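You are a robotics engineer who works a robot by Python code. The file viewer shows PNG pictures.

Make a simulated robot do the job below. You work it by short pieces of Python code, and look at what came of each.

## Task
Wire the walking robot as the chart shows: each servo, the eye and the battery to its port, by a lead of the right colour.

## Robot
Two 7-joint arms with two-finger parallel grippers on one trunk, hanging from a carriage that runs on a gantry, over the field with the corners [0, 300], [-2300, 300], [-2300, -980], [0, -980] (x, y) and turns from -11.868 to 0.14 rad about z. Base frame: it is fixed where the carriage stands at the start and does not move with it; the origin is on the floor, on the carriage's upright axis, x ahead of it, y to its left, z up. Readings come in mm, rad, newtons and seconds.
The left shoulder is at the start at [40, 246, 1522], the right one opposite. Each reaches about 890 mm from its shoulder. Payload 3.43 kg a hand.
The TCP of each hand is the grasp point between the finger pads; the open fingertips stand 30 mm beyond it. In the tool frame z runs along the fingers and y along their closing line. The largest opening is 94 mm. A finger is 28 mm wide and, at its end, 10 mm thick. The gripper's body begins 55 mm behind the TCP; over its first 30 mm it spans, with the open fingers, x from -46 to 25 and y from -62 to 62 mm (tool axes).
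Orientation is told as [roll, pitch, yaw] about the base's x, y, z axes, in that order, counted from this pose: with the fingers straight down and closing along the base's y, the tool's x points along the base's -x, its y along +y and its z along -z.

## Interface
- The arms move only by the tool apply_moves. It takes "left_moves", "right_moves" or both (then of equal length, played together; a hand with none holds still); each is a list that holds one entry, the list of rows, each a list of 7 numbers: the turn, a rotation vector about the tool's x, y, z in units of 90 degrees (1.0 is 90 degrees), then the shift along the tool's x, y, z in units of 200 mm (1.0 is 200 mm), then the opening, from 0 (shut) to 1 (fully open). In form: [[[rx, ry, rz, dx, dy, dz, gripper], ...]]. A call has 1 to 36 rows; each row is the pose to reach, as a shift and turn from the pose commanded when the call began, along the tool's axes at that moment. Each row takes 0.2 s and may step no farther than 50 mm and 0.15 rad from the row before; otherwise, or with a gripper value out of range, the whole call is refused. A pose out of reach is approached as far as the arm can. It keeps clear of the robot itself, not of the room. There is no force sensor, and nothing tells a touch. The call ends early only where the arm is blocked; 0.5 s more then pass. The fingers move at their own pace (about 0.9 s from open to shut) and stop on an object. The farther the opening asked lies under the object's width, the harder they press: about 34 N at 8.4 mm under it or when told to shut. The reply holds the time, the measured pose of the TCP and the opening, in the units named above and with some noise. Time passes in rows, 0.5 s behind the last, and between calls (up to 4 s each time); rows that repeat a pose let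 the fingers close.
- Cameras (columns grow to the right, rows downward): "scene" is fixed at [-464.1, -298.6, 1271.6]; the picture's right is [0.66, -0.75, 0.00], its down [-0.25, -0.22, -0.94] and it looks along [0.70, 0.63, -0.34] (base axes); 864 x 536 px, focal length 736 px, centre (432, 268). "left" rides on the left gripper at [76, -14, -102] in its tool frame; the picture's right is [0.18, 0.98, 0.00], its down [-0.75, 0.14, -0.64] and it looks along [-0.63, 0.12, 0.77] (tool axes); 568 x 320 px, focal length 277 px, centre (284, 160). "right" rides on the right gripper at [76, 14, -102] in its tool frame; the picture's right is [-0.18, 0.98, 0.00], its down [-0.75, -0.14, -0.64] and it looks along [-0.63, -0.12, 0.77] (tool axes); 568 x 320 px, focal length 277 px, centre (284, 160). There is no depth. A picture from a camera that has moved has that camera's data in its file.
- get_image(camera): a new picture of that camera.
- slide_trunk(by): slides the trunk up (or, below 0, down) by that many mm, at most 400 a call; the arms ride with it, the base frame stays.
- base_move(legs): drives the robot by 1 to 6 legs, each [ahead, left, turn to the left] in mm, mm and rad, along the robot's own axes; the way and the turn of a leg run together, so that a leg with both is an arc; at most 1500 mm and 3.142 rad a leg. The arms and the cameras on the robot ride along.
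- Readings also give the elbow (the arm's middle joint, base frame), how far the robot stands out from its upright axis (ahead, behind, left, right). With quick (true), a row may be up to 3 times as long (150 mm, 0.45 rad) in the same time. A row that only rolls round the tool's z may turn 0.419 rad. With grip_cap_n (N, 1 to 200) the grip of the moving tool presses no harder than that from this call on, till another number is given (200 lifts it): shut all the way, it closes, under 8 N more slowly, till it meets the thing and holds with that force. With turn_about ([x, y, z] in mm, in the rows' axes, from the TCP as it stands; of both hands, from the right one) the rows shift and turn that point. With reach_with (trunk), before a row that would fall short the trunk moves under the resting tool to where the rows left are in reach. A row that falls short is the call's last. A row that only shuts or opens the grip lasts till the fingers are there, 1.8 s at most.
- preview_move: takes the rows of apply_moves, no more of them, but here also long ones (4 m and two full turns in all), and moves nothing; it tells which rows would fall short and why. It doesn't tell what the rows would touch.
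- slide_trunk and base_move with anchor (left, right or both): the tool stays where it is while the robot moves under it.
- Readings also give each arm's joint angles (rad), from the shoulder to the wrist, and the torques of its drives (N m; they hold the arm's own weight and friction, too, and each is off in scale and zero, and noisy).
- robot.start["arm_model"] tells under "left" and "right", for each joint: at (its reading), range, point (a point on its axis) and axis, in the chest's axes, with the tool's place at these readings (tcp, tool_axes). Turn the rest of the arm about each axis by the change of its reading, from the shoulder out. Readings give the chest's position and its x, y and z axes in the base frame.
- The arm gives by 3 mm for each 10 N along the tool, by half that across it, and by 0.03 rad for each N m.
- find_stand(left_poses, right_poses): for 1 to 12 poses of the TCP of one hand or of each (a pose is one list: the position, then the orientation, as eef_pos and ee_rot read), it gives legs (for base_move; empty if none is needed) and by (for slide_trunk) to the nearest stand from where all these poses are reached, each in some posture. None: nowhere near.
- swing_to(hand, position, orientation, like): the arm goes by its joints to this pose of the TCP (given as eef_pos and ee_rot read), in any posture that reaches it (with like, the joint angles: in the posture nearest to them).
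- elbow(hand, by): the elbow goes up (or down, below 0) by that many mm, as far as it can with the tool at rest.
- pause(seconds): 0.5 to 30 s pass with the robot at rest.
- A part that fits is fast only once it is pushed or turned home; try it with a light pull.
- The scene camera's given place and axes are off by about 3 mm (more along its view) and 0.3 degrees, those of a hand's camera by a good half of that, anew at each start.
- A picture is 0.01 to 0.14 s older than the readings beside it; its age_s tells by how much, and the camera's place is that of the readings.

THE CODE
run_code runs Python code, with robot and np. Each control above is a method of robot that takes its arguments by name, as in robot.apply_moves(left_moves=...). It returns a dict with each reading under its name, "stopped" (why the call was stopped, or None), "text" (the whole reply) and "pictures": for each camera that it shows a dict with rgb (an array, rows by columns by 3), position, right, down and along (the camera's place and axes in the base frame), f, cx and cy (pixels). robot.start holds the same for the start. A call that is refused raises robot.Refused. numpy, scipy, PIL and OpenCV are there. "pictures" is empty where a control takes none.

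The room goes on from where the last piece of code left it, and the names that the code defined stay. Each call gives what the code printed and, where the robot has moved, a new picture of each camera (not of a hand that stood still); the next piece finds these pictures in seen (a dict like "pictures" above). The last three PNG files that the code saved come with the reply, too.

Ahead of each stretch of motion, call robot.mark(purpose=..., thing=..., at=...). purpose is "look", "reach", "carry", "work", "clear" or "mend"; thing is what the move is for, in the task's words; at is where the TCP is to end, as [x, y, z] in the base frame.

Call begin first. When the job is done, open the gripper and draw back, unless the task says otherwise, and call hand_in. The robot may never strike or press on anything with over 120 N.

Request:
begin()

```text
The code runs in /workdir/runs/start0.
t: 0.0
left_eef_pos: [335.0, 387.7, 1184.6]
left_ee_rot: [0.0, 0.0, -0.001]
left_opening: 93.9
left_joint angles: [-0.728, 2.04, 0.241, 2.22, -0.937, -0.026, 2.44]
left_joint torques: [12.23, 13.39, 3.04, -0.06, -0.07, -0.06, -0.18]
left_elbow: [169.3, 542.5, 1617.4]
right_eef_pos: [317.8, 40.5, 1193.6]
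right_ee_rot: [0.001, 0.001, 0.0]
right_opening: 94.0
right_joint angles: [2.046, -0.152, -2.194, 2.002, -0.764, 0.171, -2.642]
right_joint torques: [15.44, 6.13, 4.85, -2.95, 0.25, -0.18, 0.08]
right_elbow: [343.4, -168.8, 1654.1]
trunk travel left (down, up): [-675.0, 106.0]
robot x, y, heading: [-1.2, 5.9, 0.003]
stands out: [418.0, 94.0, 629.0, 312.0]
chest position: [-0.6, -0.1, 1522.1]
chest axes: [[1.0, 0.0, 0.0], [0.0, 1.0, 0.0], [0.0, 0.0, 1.0]]
at 0 s; pictures: scene, right, left
```

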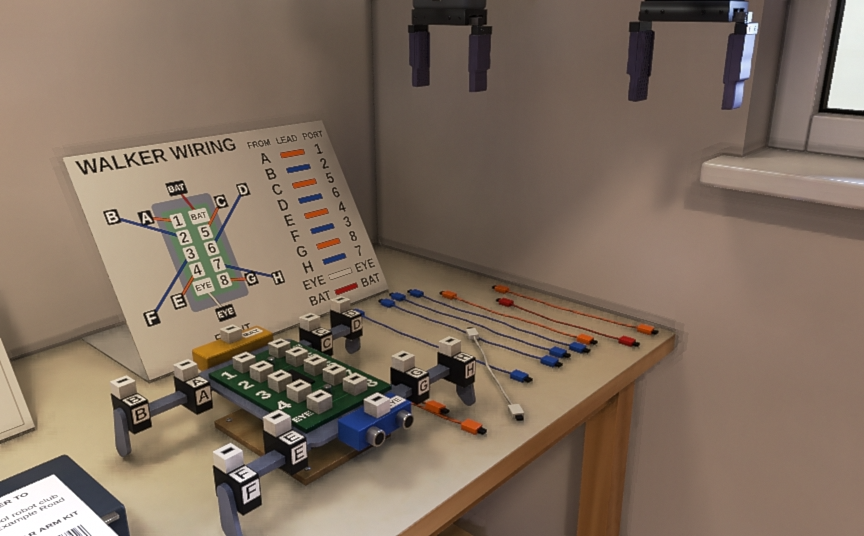

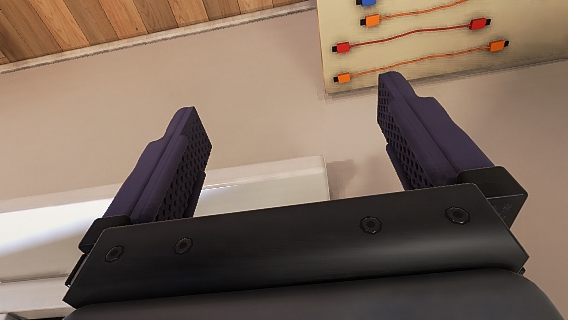

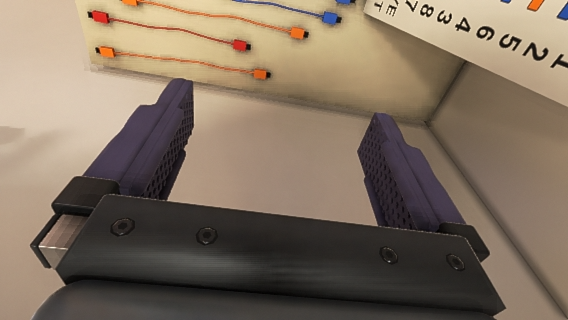

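```python
import pprint, os
from PIL import Image
s=robot.start
print(s.keys())
for k,v in s.items():
    if k not in('pictures','text'): pprint.pprint((k,v))
for c,p in s['pictures'].items():
    print(c,{k:v for k,v in p.items() if k!='rgb'})
print(os.getcwd(), os.listdir('.'))
im=Image.fromarray(s['pictures']['scene']['rgb'])
im.crop((60,110,400,390)).resize((1360,1120),Image.LANCZOS).save('a.png')
im.crop((90,280,500,536)).resize((1640,1024),Image.LANCZOS).save('b.png')
im.crop((340,260,700,460)).resize((1440,800),Image.LANCZOS).save('c.png')
```

```text
dict_keys(['stopped', 'text', 't', 'left_eef_pos', 'left_ee_rot', 'left_opening', 'left_joint angles', 'left_joint torques', 'left_elbow', 'right_eef_pos', 'right_ee_rot', 'right_opening', 'right_joint angles', 'right_joint torques', 'right_elbow', 'trunk travel left (down, up)', 'robot x, y, heading', 'stands out', 'chest position', 'chest axes', 'pictures', 'arm_model'])
('stopped', None)
('t', 0.0)
('left_eef_pos', [335.0, 387.7, 1184.6])
('left_ee_rot', [0.0, 0.0, -0.001])
('left_opening', 93.9)
('left_joint angles', [-0.728, 2.04, 0.241, 2.22, -0.937, -0.026, 2.44])
('left_joint torques', [12.23, 13.39, 3.04, -0.06, -0.07, -0.06, -0.18])
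('left_elbow', [169.3, 542.5, 1617.4])
('right_eef_pos', [317.8, 40.5, 1193.6])
('right_ee_rot', [0.001, 0.001, 0.0])
('right_opening', 94.0)
('right_joint angles', [2.046, -0.152, -2.194, 2.002, -0.764, 0.171, -2.642])
('right_joint torques', [15.44, 6.13, 4.85, -2.95, 0.25, -0.18, 0.08])
('right_elbow', [343.4, -168.8, 1654.1])
('trunk travel left (down, up)', [-675.0, 106.0])
('robot x, y, heading', [-1.2, 5.9, 0.003])
('stands out', [418.0, 94.0, 629.0, 312.0])
('chest position', [-0.6, -0.1, 1522.1])
('chest axes', [[1.0, 0.0, 0.0], [0.0, 1.0, 0.0], [0.0, 0.0, 1.0]])
('arm_model',
 {'left': {'at': [-0.72798,
                  2.03977,
                  0.24103,
                  2.21988,
                  -0.93689,
                  -0.02566,
                  2.44014],
           'axis': [[0.0, -1.0, 0.0],
                    [0.7465, 0.0, -0.6654],
                    [-0.3008, -0.892, -0.3374],
                    [-0.3981, 0.439, -0.8055],
                    [-0.7635, -0.6453, 0.0257],
                    [-0.6456, 0.7637, -0.0001],
                    [-0.0001, 0.0001, 1.0]],
           'point': [[40.0, 173.2, 0.0],
                     [40.0, 246.2, 0.0],
                     [70.6, 336.8, 34.3],
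                     [169.0, 545.0, 99.1],
                     [336.8, 388.2, -69.3],
                     [335.3, 386.9, -147.4],
                     [335.3, 386.9, -202.4]],
           'range': [[-1.15192, 2.96706],
                     [-0.40143, 2.56563],
                     [-2.56563, 2.56563],
                     [0.03491, 2.51327],
                     [-1.46608, 1.46608],
                     [-2.00713, 2.00713],
                     [-3.00197, 3.00197]],
           'slides': [False, False, False, False, False, False, False],
           'tcp': [335.3, 386.9, -337.4],
           'tool_axes': [[-1.0, -0.0003, -0.0001],
                         [-0.0003, 1.0, -0.0001],
                         [0.0001, -0.0001, -1.0]]},
  'right': {'at': [2.045,
                   -0.15167,
                   -2.19405,
                   2.00242,
                   -0.7648,
                   0.17017,
                   -2.64173],
            'axis': [[0.0, -1.0, 0.0],
                     [0.4566, 0.0, -0.8897],
                     [0.8794, 0.1512, 0.4514],
                     [-0.4492, 0.577, 0.6821],
                     [0.8646, 0.473, 0.1693],
                     [-0.4799, 0.8773, -0.0005],
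                     [0.0002, -0.0005, -1.0]],
            'point': [[40.0, -173.2, 0.0],
                      [40.0, -246.2, 0.0],
                      [129.4, -230.8, 45.9],
                      [342.9, -169.9, 134.9],
                      [306.3, 33.4, -61.1],
                      [317.9, 39.7, -138.1],
                      [317.9, 39.7, -193.1]],
            'range': [[-1.15192, 2.96706],
                      [-0.40143, 2.56563],
                      [-2.56563, 2.56563],
                      [0.03491, 2.51327],
                      [-1.46608, 1.46608],
                      [-2.00713, 2.00713],
                      [-3.00197, 3.00197]],
            'slides': [False, False, False, False, False, False, False],
            'tcp': [317.9, 39.6, -328.1],
            'tool_axes': [[-1.0, -0.0007, -0.0002],
                          [-0.0007, 1.0, -0.0005],
                          [0.0002, -0.0005, -1.0]]}})
scene {'position': array([-464.1, -298.6, 1271.6]), 'right': array([ 0.6646, -0.7472,  0.    ]), 'down': array([-0.2528, -0.2249, -0.941 ]), 'along': array([ 0.7032,  0.6254, -0.3383]), 'f': 736.3, 'cx': 432.0, 'cy': 268.0, 'age_s': 0.056}
right {'position': array([ 242. ,   52.3, 1296.7]), 'right': array([ 1.812e-01,  9.834e-01, -9.000e-04]), 'down': array([ 0.7527, -0.1381,  0.6437]), 'along': array([ 0.633 , -0.1174, -0.7652]), 'f': 277.1, 'cx': 284.0, 'cy': 160.0, 'age_s': 0.03}
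left {'position': array([ 259.8,  373.3, 1286. ]), 'right': array([-0.1831,  0.9832, -0.    ]), 'down': array([0.7529, 0.1402, 0.643 ]), 'along': array([ 0.6322,  0.1177, -0.7658]), 'f': 277.1, 'cx': 284.0, 'cy': 160.0, 'age_s': 0.04}
/workdir/runs/start0 ['now.json', '.link', '.new', '.mark', '.shown', 'printed.txt', 'pics']
at 0 s; pictures: a.png, b.png, c.png
```

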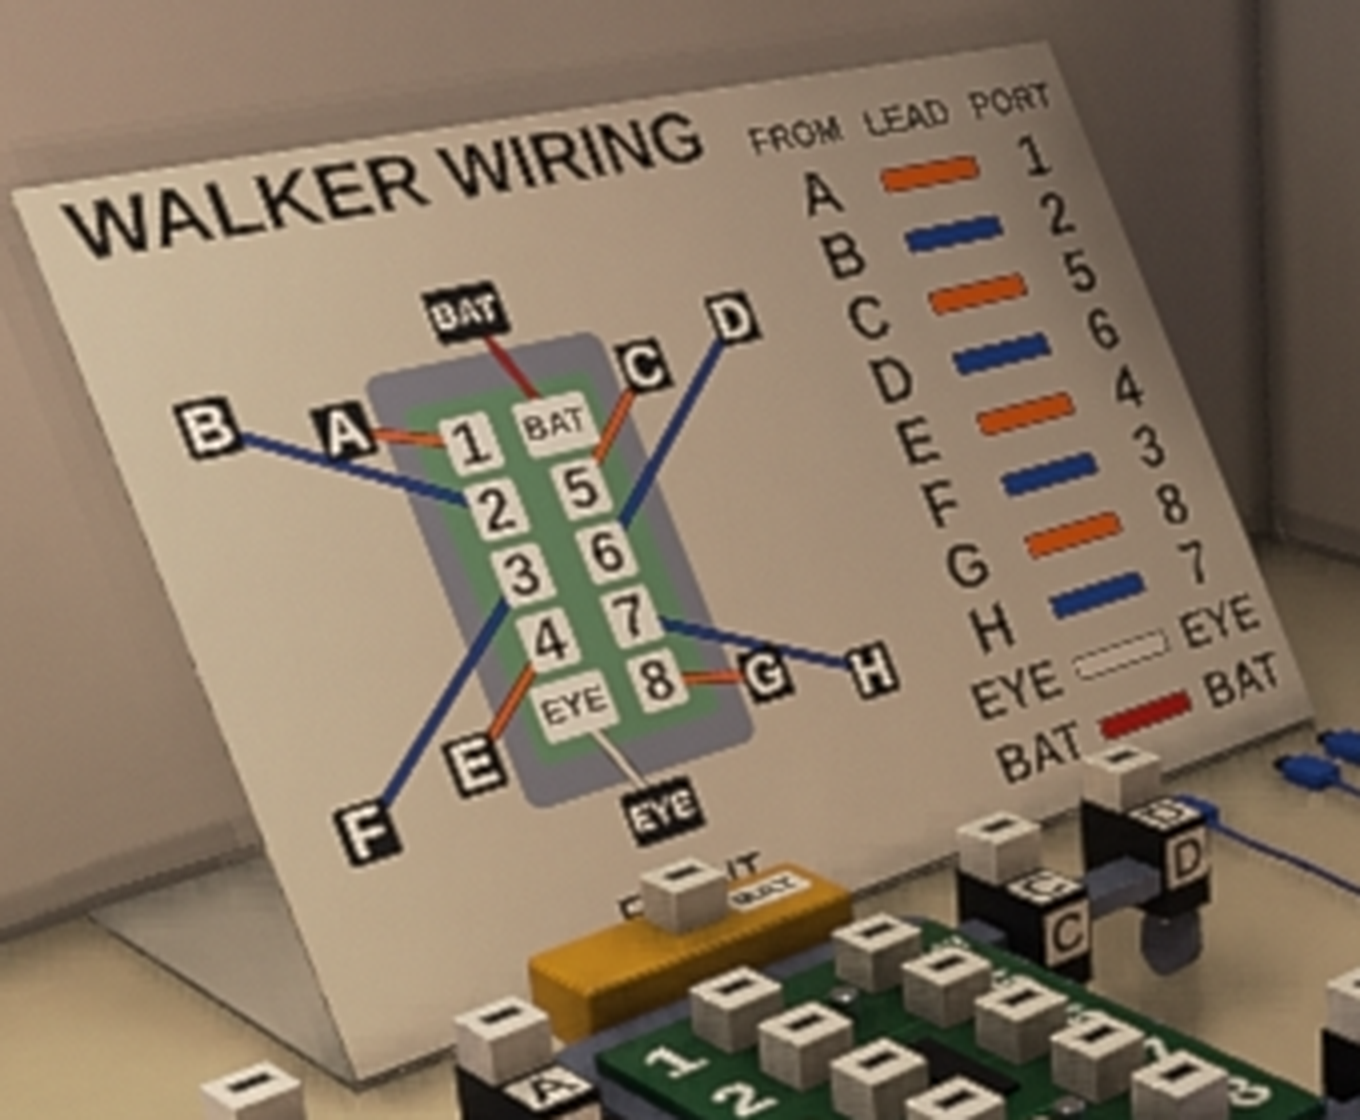

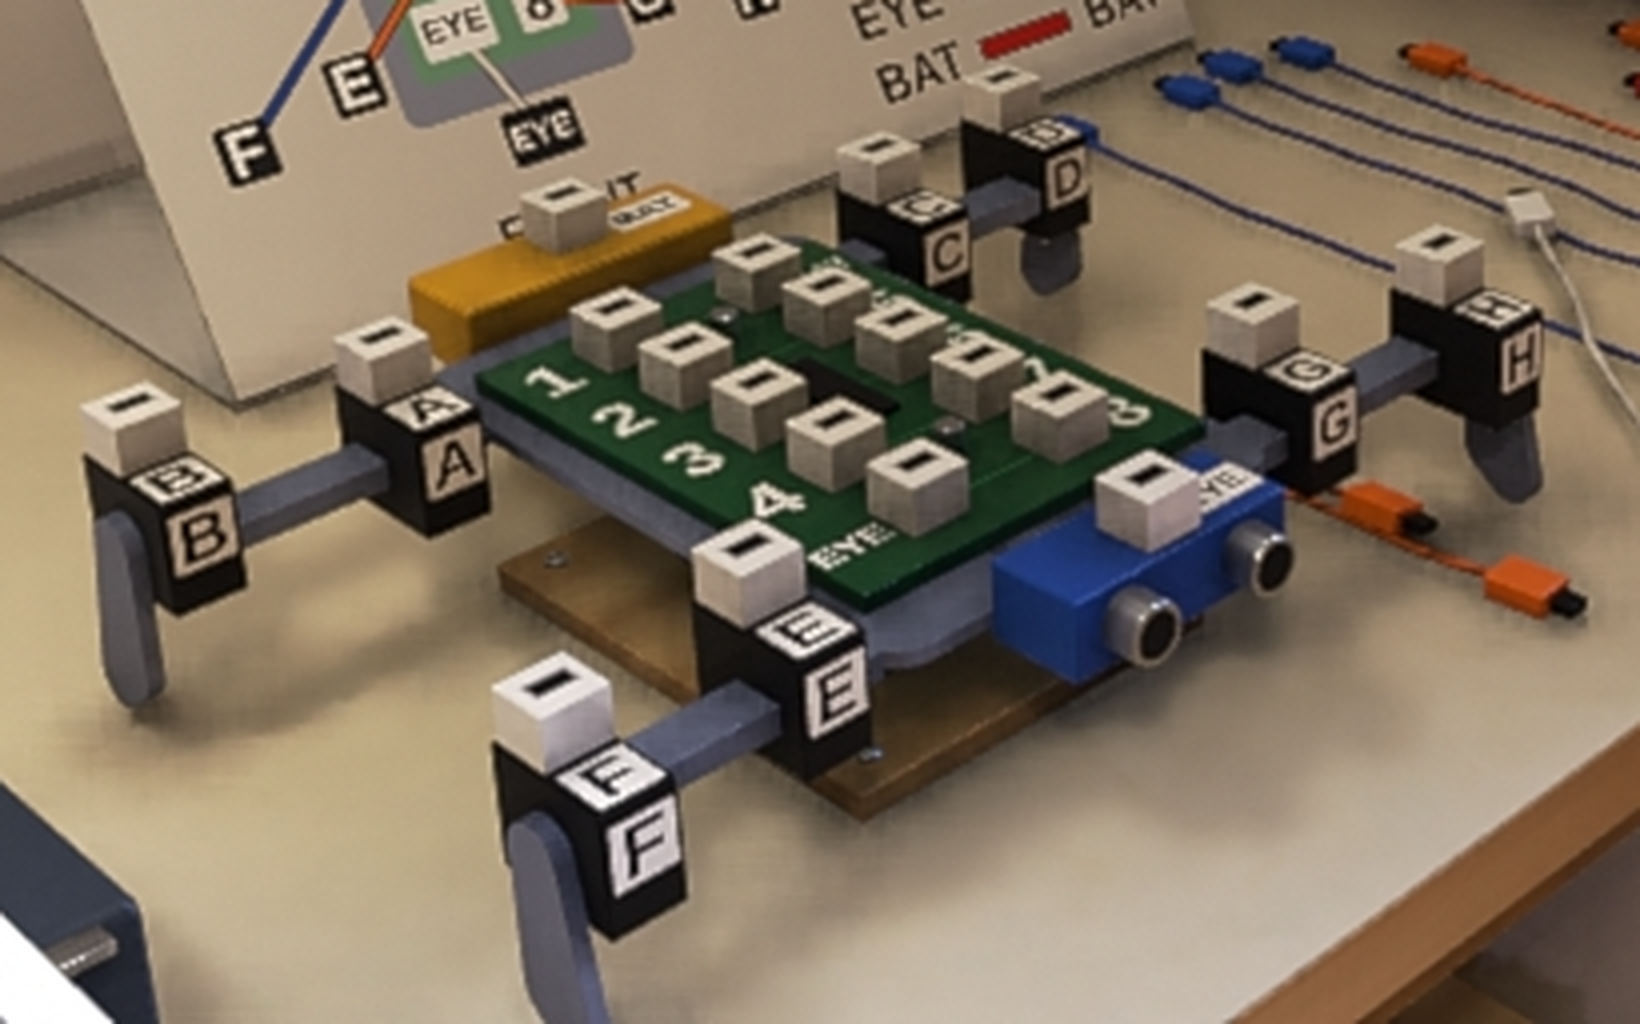

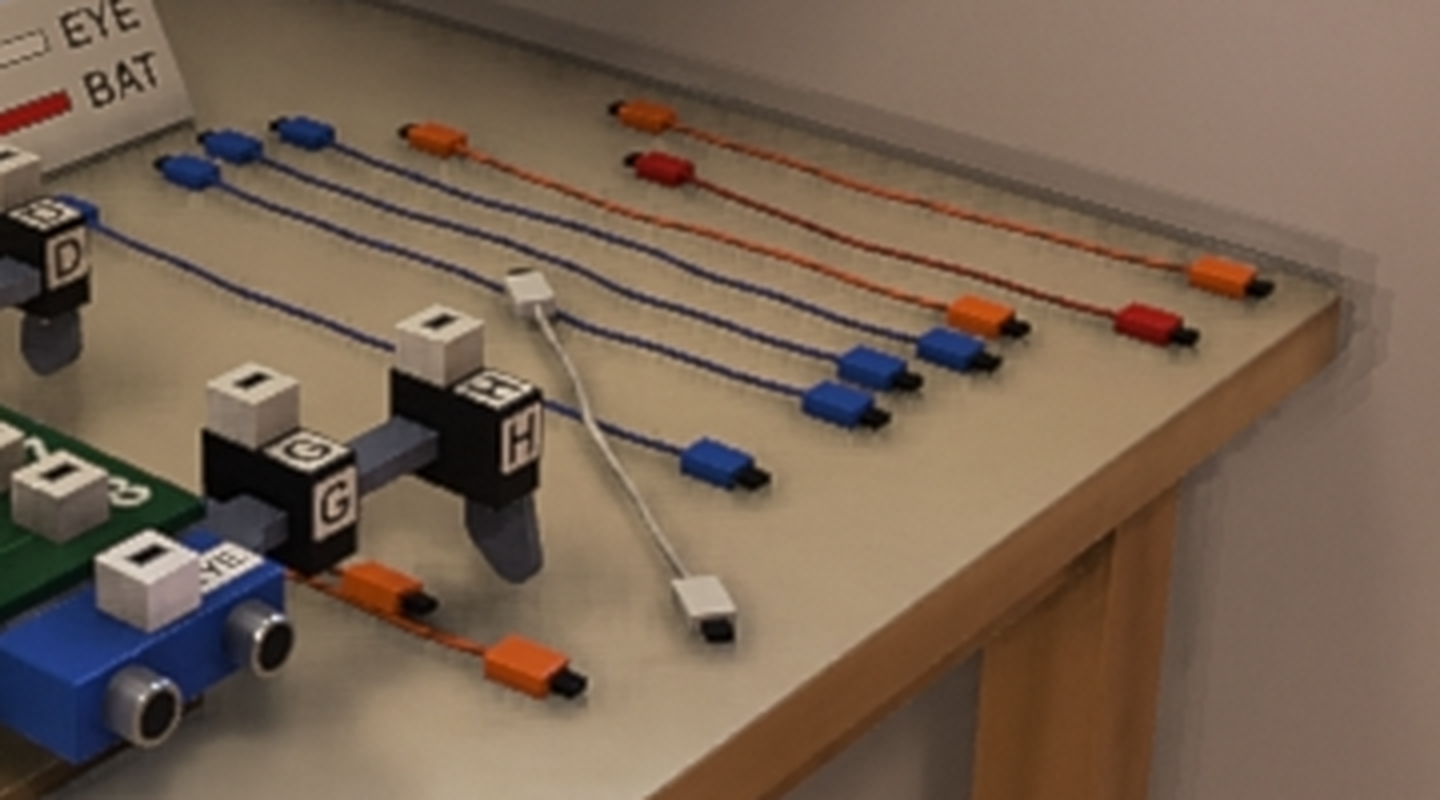

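```python
P0=s['pictures']
def ray(p,u,v):
    d=np.array(p['along'])+np.array(p['right'])*(u-p['cx'])/p['f']+np.array(p['down'])*(v-p['cy'])/p['f']
    return np.array(p['position'],float),d/np.linalg.norm(d)
def onz(p,u,v,z):
    o,d=ray(p,u,v); return o+d*(z-o[2])/d[2]
def proj(p,X):
    X=np.asarray(X,float)-p['position']; z=X@p['along']
    return np.stack([p['cx']+p['f']*(X@p['right'])/z,p['cy']+p['f']*(X@p['down'])/z],-1)
def tri(obs):
    A=np.zeros((3,3));b=np.zeros(3)
    for p,u,v in obs:
        o,d=ray(p,u,v);M=np.eye(3)-np.outer(d,d);A+=M;b+=M@o
    X=np.linalg.solve(A,b)
    return X,[np.round(proj(p,X)-[u,v],1) for p,u,v in obs]
def crop(p,box,k,name):
    rgb=p['rgb'] if isinstance(p,dict) else p
    im=Image.fromarray(rgb).crop(box); im.resize((int(im.width*k),int(im.height*k)),Image.BICUBIC).save(name)
crop(P0['left'],(60,0,400,120),4,'a.png')
crop(P0['right'],(300,0,568,120),5,'b.png')
print(tri([(P0['scene'],500.5,289.3),(P0['left'],261,74.5),(P0['right'],496.5,46.5)]))
print(tri([(P0['scene'],645.7,329.2),(P0['left'],107,52.5),(P0['right'],343.5,78)]))
print(tri([(P0['scene'],505.7,302.3),(P0['left'],241,45),(P0['right'],479,23.5)]))
print(tri([(P0['scene'],627,341),(P0['left'],100,17),(P0['right'],343,48)]))
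```

```text
(array([455.73238054, 369.2343703 , 827.22549181]), [array([-0.4,  0.2]), array([-0.3, -0.9]), array([0.1, 1.3])])
(array([465.02777033, 117.59404335, 827.83247084]), [array([-1.5,  0.5]), array([-0.7, -0.7]), array([-0.4,  1.5])])
(array([413.54427982, 330.36793481, 827.71990833]), [array([-1.8,  0.2]), array([-1. , -0.7]), array([-0.7,  1.9])])
(array([411.72617565, 118.99498368, 827.88722469]), [array([-1.4,  0.3]), array([-0.7, -0.4]), array([-0.5,  1.2])])
at 0 s; pictures: a.png, b.png
```

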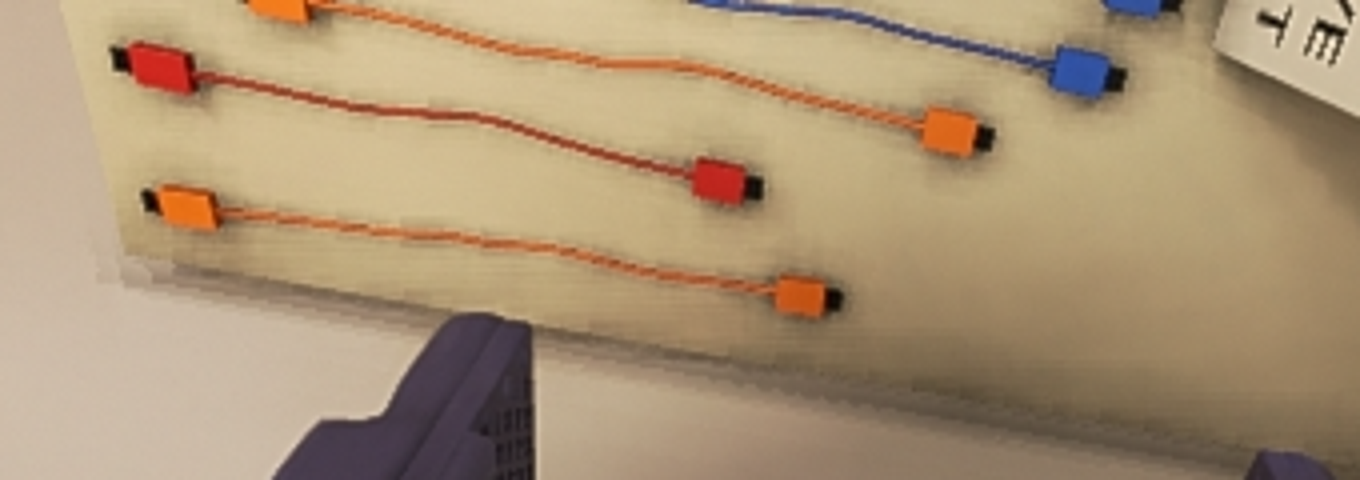

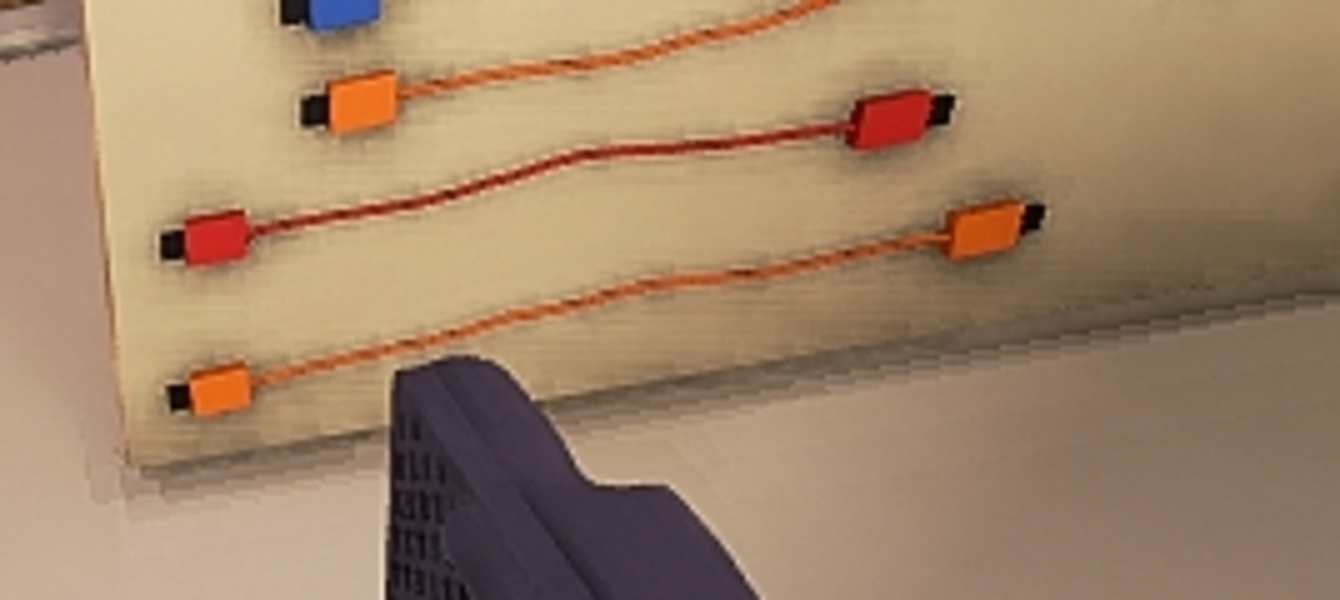

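```python
import cv2
from PIL import ImageDraw
def ortho(p,z,xr,yr,k=2,name=None,grid=50):
    xs=np.arange(xr[0],xr[1],1/k); ys=np.arange(yr[1],yr[0],-1/k)
    X,Y=np.meshgrid(xs,ys); uv=proj(p,np.stack([X,Y,np.full_like(X,z)],-1)).astype(np.float32)
    im=Image.fromarray(cv2.remap(p['rgb'],uv[...,0]-0.5,uv[...,1]-0.5,cv2.INTER_CUBIC))
    d=ImageDraw.Draw(im)
    if grid:
        for x in range(int(np.ceil(xr[0]/grid)*grid),int(xr[1]),grid):
            d.line([((x-xr[0])*k,0),((x-xr[0])*k,im.height)],fill=(0,255,255),width=1); d.text(((x-xr[0])*k+2,2),str(x),fill=(255,255,0))
        for y in range(int(np.ceil(yr[0]/grid)*grid),int(yr[1]),grid):
            d.line([(0,(yr[1]-y)*k),(im.width,(yr[1]-y)*k)],fill=(0,255,255),width=1); d.text((2,(yr[1]-y)*k+2),str(y),fill=(255,255,0))
    if name: im.save(name)
    return im
frames=[robot.get_image(camera='scene')['pictures']['scene'] for i in range(8)]
sc0=dict(frames[0]); sc0['rgb']=np.mean([f['rgb'] for f in frames],0).round().astype(np.uint8)
ortho(sc0,827,(-400,550),(0,750),1.6,'a.png')
crop(sc0,(90,280,500,536),4,'b.png')
crop(sc0,(0,0,864,536),2,'c.png')
```

```text
at 0 s; pictures: a.png, b.png, c.png
```

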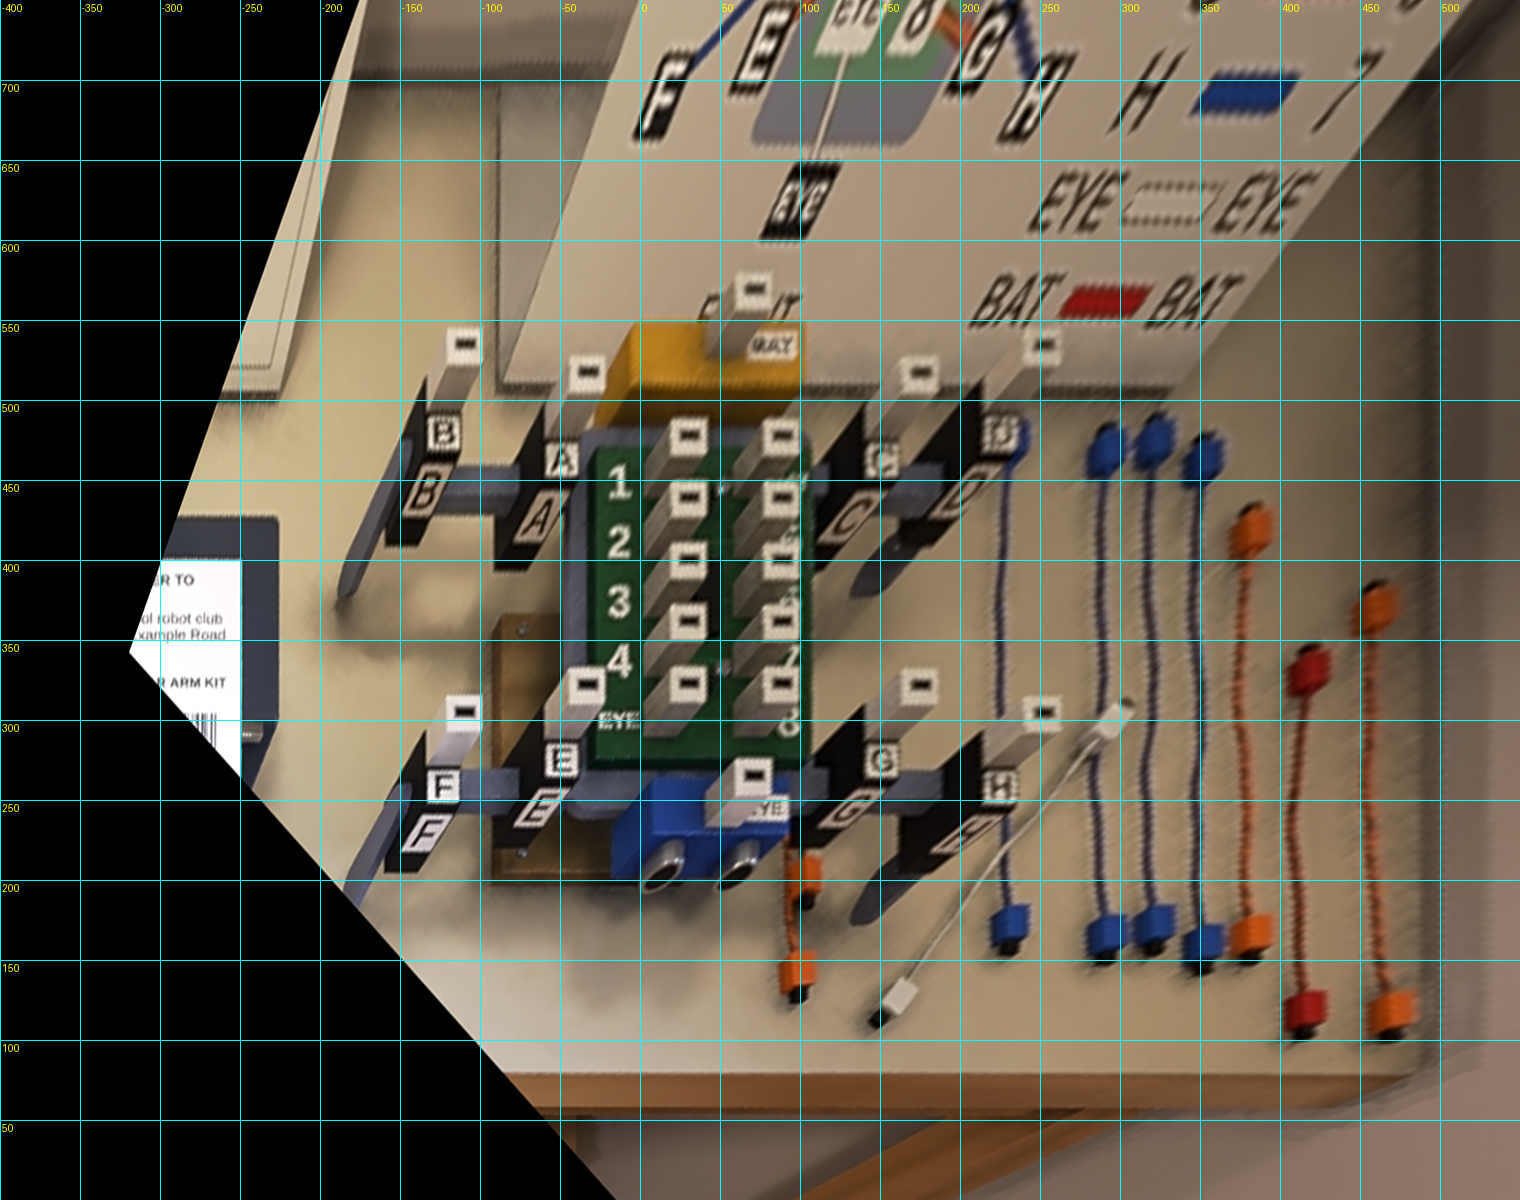

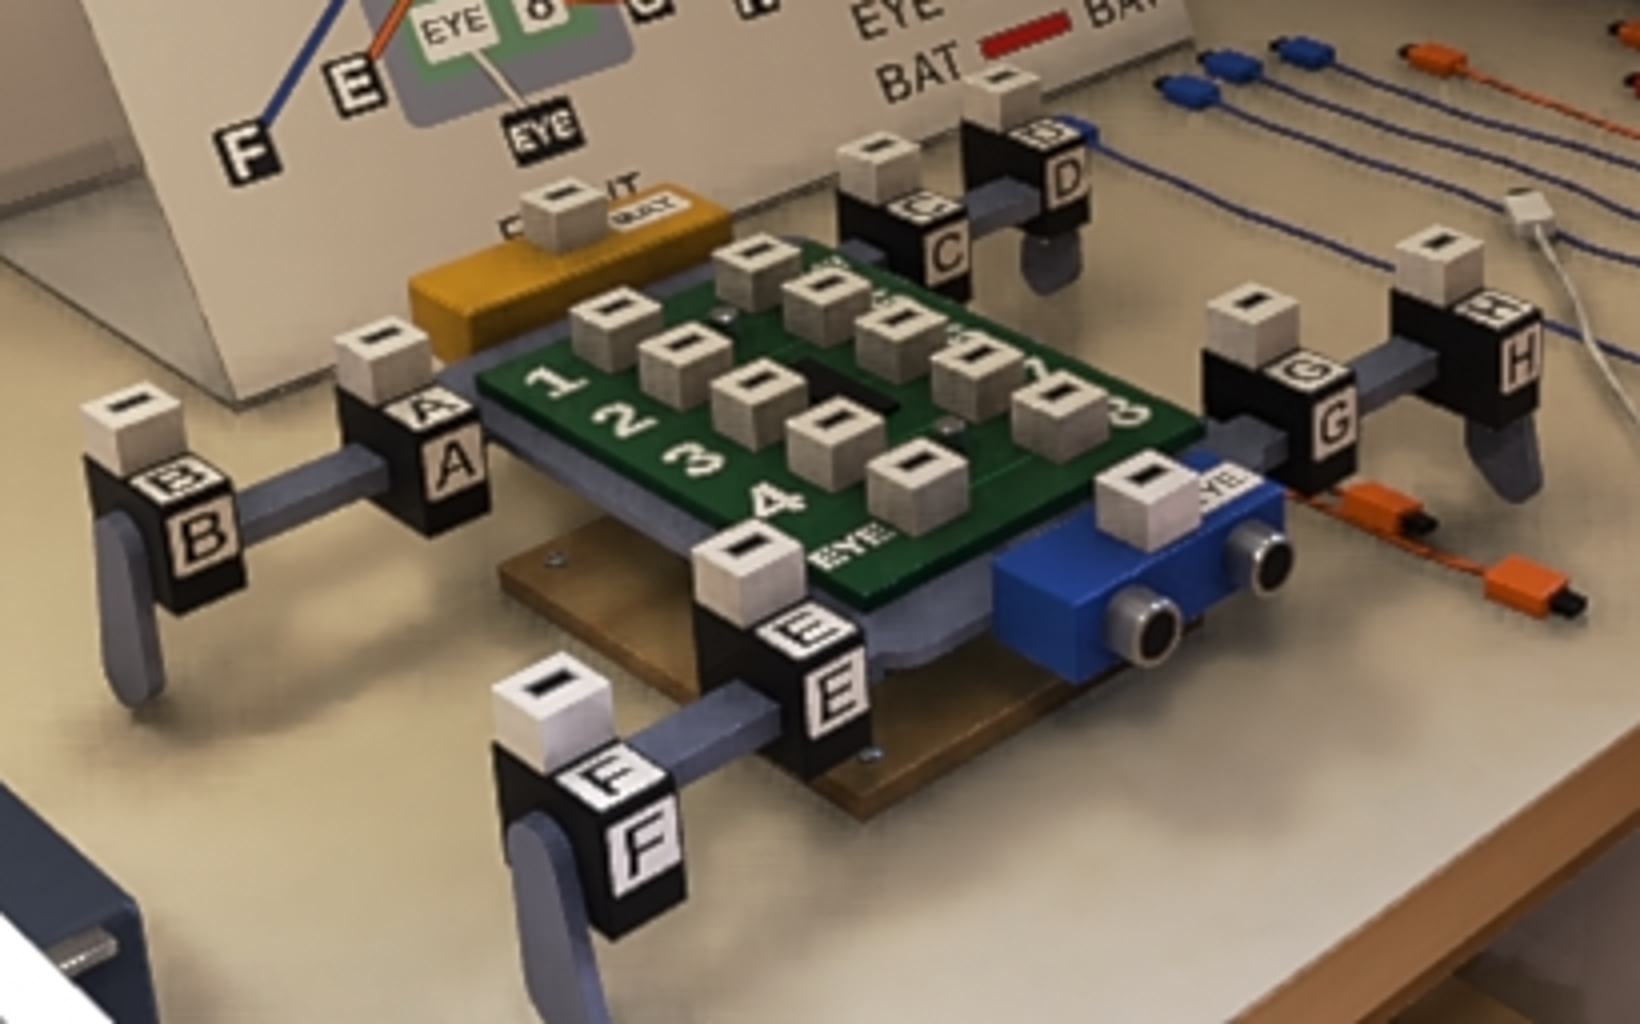

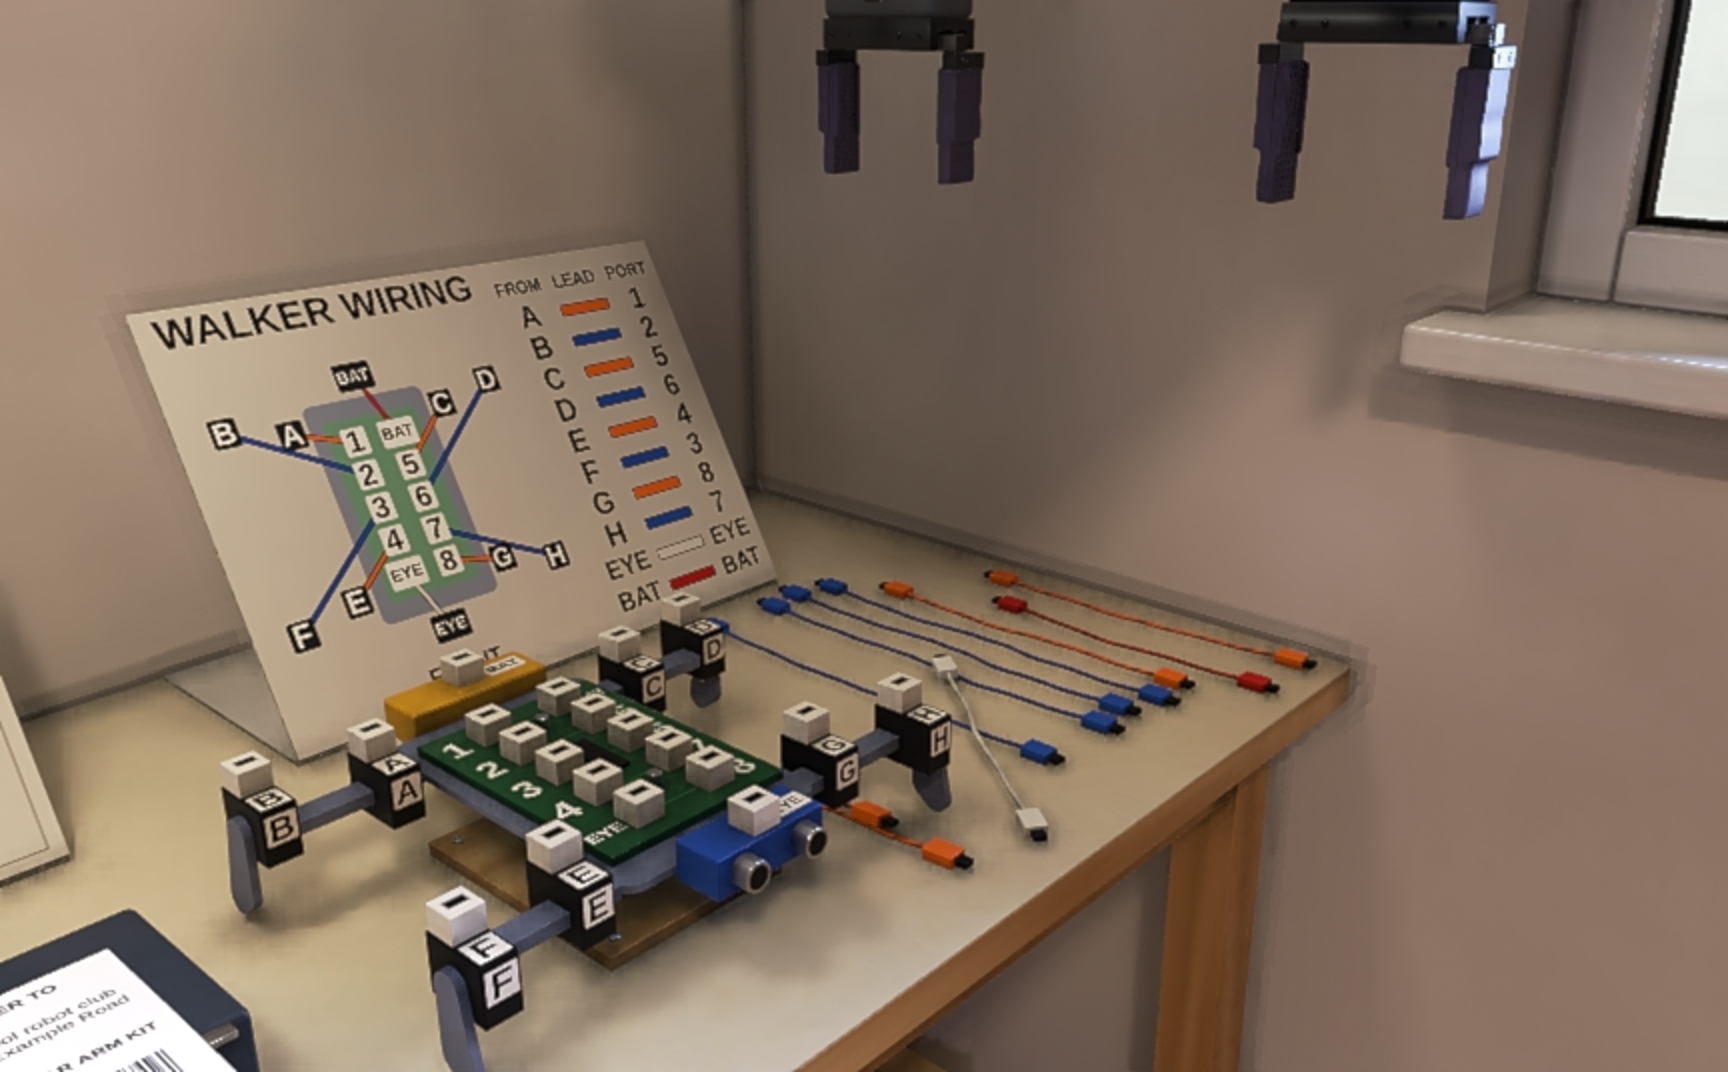

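```python
import time
np.set_printoptions(precision=2,suppress=True,linewidth=150)
for n,(u,v) in dict(tabFR=(674.5,331),tabBR=(380,245),tabBL=(12,360),chBL=(149.5,380),chBR=(388,290),chFoot=(81,339.5)).items():
    print(n,onz(sc0,u,v,822))
def onplane(p,u,v,ax,val):
    o,d=ray(p,u,v); return o+d*(val-o[ax])/d[ax]
xl=onz(sc0,149.5,380,822)[0]; xr=onz(sc0,388,290,822)[0]
print('chTL',onplane(sc0,63,157,0,xl),'chTR',onplane(sc0,322,120.5,0,xr))
print('corner L cam',onz(P0['left'],427,122,822), onz(P0['left'],90,66,822), onz(P0['right'],326,93,822))
print('floor/wall right cam',[onz(P0['right'],u,v,0) for u,v in [(0,66),(315,3),(0,72),(315,9)]])
print('sill',tri([(sc0,702,163),(P0['right'],322,155)]))
from scipy.spatial.transform import Rotation as Rot
R0=np.diag([-1.,1,-1])
AM=s['arm_model']
def fk(hand,q,full=False):
    m=AM[hand]; R=np.eye(3); t=np.zeros(3); pts=[];axs=[]
    for i in range(7):
        a=np.array(m['axis'][i]);a/=np.linalg.norm(a);p=np.array(m['point'][i])
        pts.append(R@p+t);axs.append(R@a)
        Ri=Rot.from_rotvec(a*(q[i]-m['at'][i])).as_matrix()
        t=R@(p-Ri@p)+t; R=R@Ri
    T=R@np.array(m['tcp'])+t; RR=R@np.array(m['tool_axes']).T
    return (T,RR,np.array(pts),np.array(axs)) if full else (T,RR)
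print(fk('left',np.zeros(7),True)); print(fk('right',np.zeros(7),True))
r=robot.preview_move(right_moves=[[[0,0,0,0,0,0.5,1]]]); print(r)
print(robot.find_stand(right_poses=[[300,150,850,-0.8,0,1.57]]))
```

```text
tabFR [502.54  87.93 822.  ]
tabBR [502.56 698.67 822.  ]
tabBL [-175.62  710.82  822.  ]
chBL [-81.44 521.22 822.  ]
chBR [340.74 515.32 822.  ]
chFoot [-85.49 705.66 822.  ]
chTL [ -81.44  670.38 1087.47] chTR [ 340.74  663.05 1087.41]
corner L cam [495.86 702.49 822.  ] [497.94  81.77 822.  ] [488.62  85.83 822.  ]
floor/wall right cam [array([  495.3 , -1370.82,     0.  ]), array([502.26, 133.61,   0.  ]), array([  520.76, -1395.3 ,     0.  ]), array([524.45, 131.16,   0.  ])]
sill (array([ 421.01,   52.7 , 1085.49]), [array([-5. ,  1.2]), array([-4.7,  3.7])])
(array([  39.97,  246.35, -889.96]), array([[-1., -0.,  0.],
       [-0.,  1.,  0.],
       [-0.,  0., -1.]]), array([[  40.  ,  173.2 ,    0.  ],
       [  40.  ,  246.2 ,    0.  ],
       [  40.02,  246.25, -101.59],
       [  71.24,  246.26, -338.77],
       [  40.  ,  246.28, -621.84],
       [  39.98,  246.31, -699.96],
       [  39.98,  246.31, -754.96]]), array([[ 0., -1.,  0.],
       [ 1.,  0., -0.],
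       [-0., -0.,  1.],
       [ 0., -1., -0.],
       [ 1.,  0.,  0.],
       [ 0., -1., -0.],
       [-0., -0.,  1.]]))
(array([  39.93, -246.  , -889.95]), array([[-1., -0., -0.],
       [-0.,  1.,  0.],
       [ 0.,  0., -1.]]), array([[  40.  , -173.2 ,    0.  ],
       [  40.  , -246.2 ,    0.  ],
       [  40.01, -246.16, -101.67],
       [  71.28, -246.05, -338.81],
       [  39.94, -246.04, -621.83],
       [  39.96, -246.01, -699.95],
       [  39.96, -246.02, -754.95]]), array([[ 0., -1.,  0.],
       [-1.,  0.,  0.],
       [ 0.,  0., -1.],
       [ 0., -1., -0.],
       [-1., -0.,  0.],
       [ 0., -1., -0.],
       [-0.,  0., -1.]]))
{'stopped': None, 'text': 'every row is in reach', 'every row is in reach': '', 'pictures': {}}
{'stopped': None, 'text': 'legs: []\nby: -200.0', 'legs': [], 'by': -200.0, 'pictures': {}}
at 0 s; pictures: scene
```

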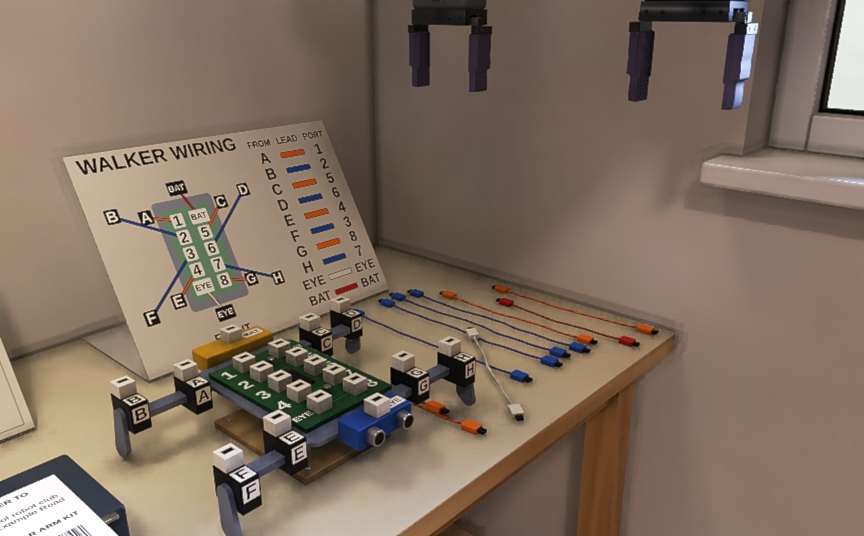

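```python
from scipy.optimize import least_squares
LIM=np.array(AM['left']['range'])
def ik(hand,T,R,q0,w0=1e-3,it=60):
    q=np.array(q0,float)
    for k in range(it):
        t,r,pts,axs=fk(hand,q,True)
        e=np.r_[(T-t)/300,Rot.from_matrix(R@r.T).as_rotvec()]
        if np.linalg.norm(e)<1e-4: return q,True
        J=np.vstack([np.cross(axs,t-pts).T/300,axs.T])
        free=np.ones(7,bool)
        for _ in range(3):
            Jf=J*free
            dq=Jf.T@np.linalg.solve(Jf@Jf.T+w0*np.eye(6),e)
            bad=((q+dq<LIM[:,0])&(q<=LIM[:,0]+1e-6))|((q+dq>LIM[:,1])&(q>=LIM[:,1]-1e-6))
            if not (bad&free).any(): break
            free&=~bad
        n=np.abs(dq).max()
        if n>0.4: dq*=0.4/n
        q=np.clip(q+dq,LIM[:,0],LIM[:,1])
    return q,False
def pickR(a,th):
    a=np.array([a[0],a[1],0.]);a/=np.linalg.norm(a);n=np.array([0,0,1.]);th=np.radians(th)
    z=np.sin(th)*a-np.cos(th)*n; x=np.cos(th)*a+np.sin(th)*n
    return np.column_stack([x,np.cross(z,x),z])
def insR(sy,th): return pickR((0,sy),th-90)   # sy=-1 right hand, +1 left
def sols(hand,tip,R,chest,n=40,seed=0):
    rng=np.random.default_rng(seed); out=[]
    T=np.array(tip)-30*R[:,2]-chest
    for i in range(n):
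        q,ok=ik(hand,T,R,rng.uniform(LIM[:,0],LIM[:,1])*0.7)
        if ok:
            m=np.min(np.minimum(q-LIM[:,0],LIM[:,1]-q)); out.append((m,q,fk(hand,q,True)[2][3]+chest))
    out.sort(key=lambda x:-x[0]); return out
th=55
for chest in [np.array([-100,220,1350.]),np.array([-250,220,1350.])]:
    print('chest',chest)
    for hand,nm,tip,R in [('right','pick380',(380,165,835),pickR((0,-1),th)),('right','pick230',(230,170,835),pickR((0,-1),th)),
        ('right','after',(380,200,880),insR(-1,th)),('right','ins1',(-53,347,915),insR(-1,th)),('right','insF',(-176,190,925),insR(-1,th)),('right','insH',(117,190,925),insR(-1,th)),
        ('left','pick380',(380,420,835),pickR((0,1),th)),('left','pick230',(230,470,835),pickR((0,1),th)),('left','insB',(-176,376,925),insR(1,th)),('left','insD',(117,376,925),insR(1,th)),('left','insEYE',(-53,219,915),insR(1,th))]:
        o=sols(hand,tip,R,chest,25)
        print(hand,nm,len(o))
        for m,q,e in o[:2]: print('    ',round(m,2),q,e.round())
crop(sc0,(390,0,510,100),8,'a.png'); crop(sc0,(610,0,770,120),7,'b.png')
```

```text
chest [-100.  220. 1350.]
right pick380 10
     0.05 [ 0.75 -0.35 -1.09  0.45 -0.22 -1.91 -0.5 ] [ 161.  116. 1133.]
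     0.05 [ 0.75 -0.35 -1.09  0.45 -0.23 -1.91 -0.49] [ 161.  116. 1134.]
right pick230 0
right after 12
     0.77 [ 1.24  0.56 -1.8   1.54 -0.66  0.1   0.92] [ 225. -179. 1245.]
     0.59 [ 1.35  0.53 -1.98  1.56 -0.53  0.15  1.01] [ 237. -172. 1271.]
right ins1 12
     0.26 [ 0.81  0.14 -2.01  2.25 -0.64 -1.12  1.4 ] [ 176.  -44. 1106.]
     0.26 [-0.82  0.09 -1.08  2.25  0.62 -1.15 -1.44] [-299.  -30. 1107.]
right insF 12
     0.04 [-0.49  0.93 -1.72  2.48  0.76 -0.72 -0.86] [-172. -278. 1151.]
     0.04 [ 2.6   2.21  1.48  2.48  0.73 -0.71 -0.87] [-180. -279. 1156.]
right insH 11
     0.15 [ 0.25  0.78 -0.92  2.36 -1.15 -0.61  0.9 ] [  22. -247. 1104.]
     0.14 [ 0.48  0.86 -1.19  2.37 -0.97 -0.57  0.94] [  62. -265. 1140.]
left pick380 0
left pick230 0
left insB 0
left insD 12
     0.12 [-0.33  0.86 -0.12  2.39 -1.34 -0.34  0.58] [-104.  720. 1128.]
     0.11 [-0.18  1.14 -0.43  2.41 -1.02 -0.28  0.62] [ -60.  769. 1195.]
left insEYE 13
     0.03 [-1.03  0.26 -0.38  2.49 -0.81 -1.06 -0.39] [-328.  542. 1154.]
     0.02 [-0.95  0.39 -0.47  2.49 -0.71 -1.04 -0.32] [-304.  581. 1142.]
chest [-250.  220. 1350.]
right pick380 0
right pick230 9
     0.03 [ 0.74 -0.38 -1.2   0.42  0.1  -1.9  -0.78] [   4.  125. 1133.]
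     0.02 [ 0.76 -0.38 -1.1   0.39 -0.21 -1.89 -0.51] [  10.  126. 1140.]
right after 16
     0.5 [ 1.24  0.1  -1.7   0.54 -0.92  0.51  0.52] [ 111.  -29. 1236.]
     0.48 [ 1.36  0.15 -2.09  0.76 -0.53  0.65  0.94] [ 118.  -51. 1263.]
right ins1 12
     0.39 [ 0.87  0.33 -1.68  2.12 -0.83 -0.74  1.29] [  41. -106. 1134.]
     0.38 [ 1.14  0.25 -1.94  2.13 -0.64 -0.67  1.44] [  90.  -82. 1199.]
right insF 0
right insH 11
     0.48 [ 1.36  0.74 -1.94  2.03 -0.59 -0.12  1.1 ] [  51. -234. 1282.]
     0.48 [ 1.46  0.7  -2.08  2.03 -0.49 -0.1   1.14] [  63. -225. 1305.]
left pick380 0
left pick230 0
left insB 0
left insD 12
     0.46 [ 1.37  1.08 -1.96  2.06 -0.63  0.06  0.84] [ -31.  752. 1302.]
     0.45 [ 1.46  1.06 -2.07  2.06 -0.58  0.07  0.87] [ -24.  749. 1314.]
left insEYE 12
     0.18 [ 0.09  0.61 -0.82  2.33 -1.25 -0.75  0.84] [-163.  642. 1062.]
     0.18 [-0.59 -0.15 -0.6   2.34  1.11 -1.71 -2.26] [-374.  399. 1060.]
at 0 s; pictures: a.png, b.png
```

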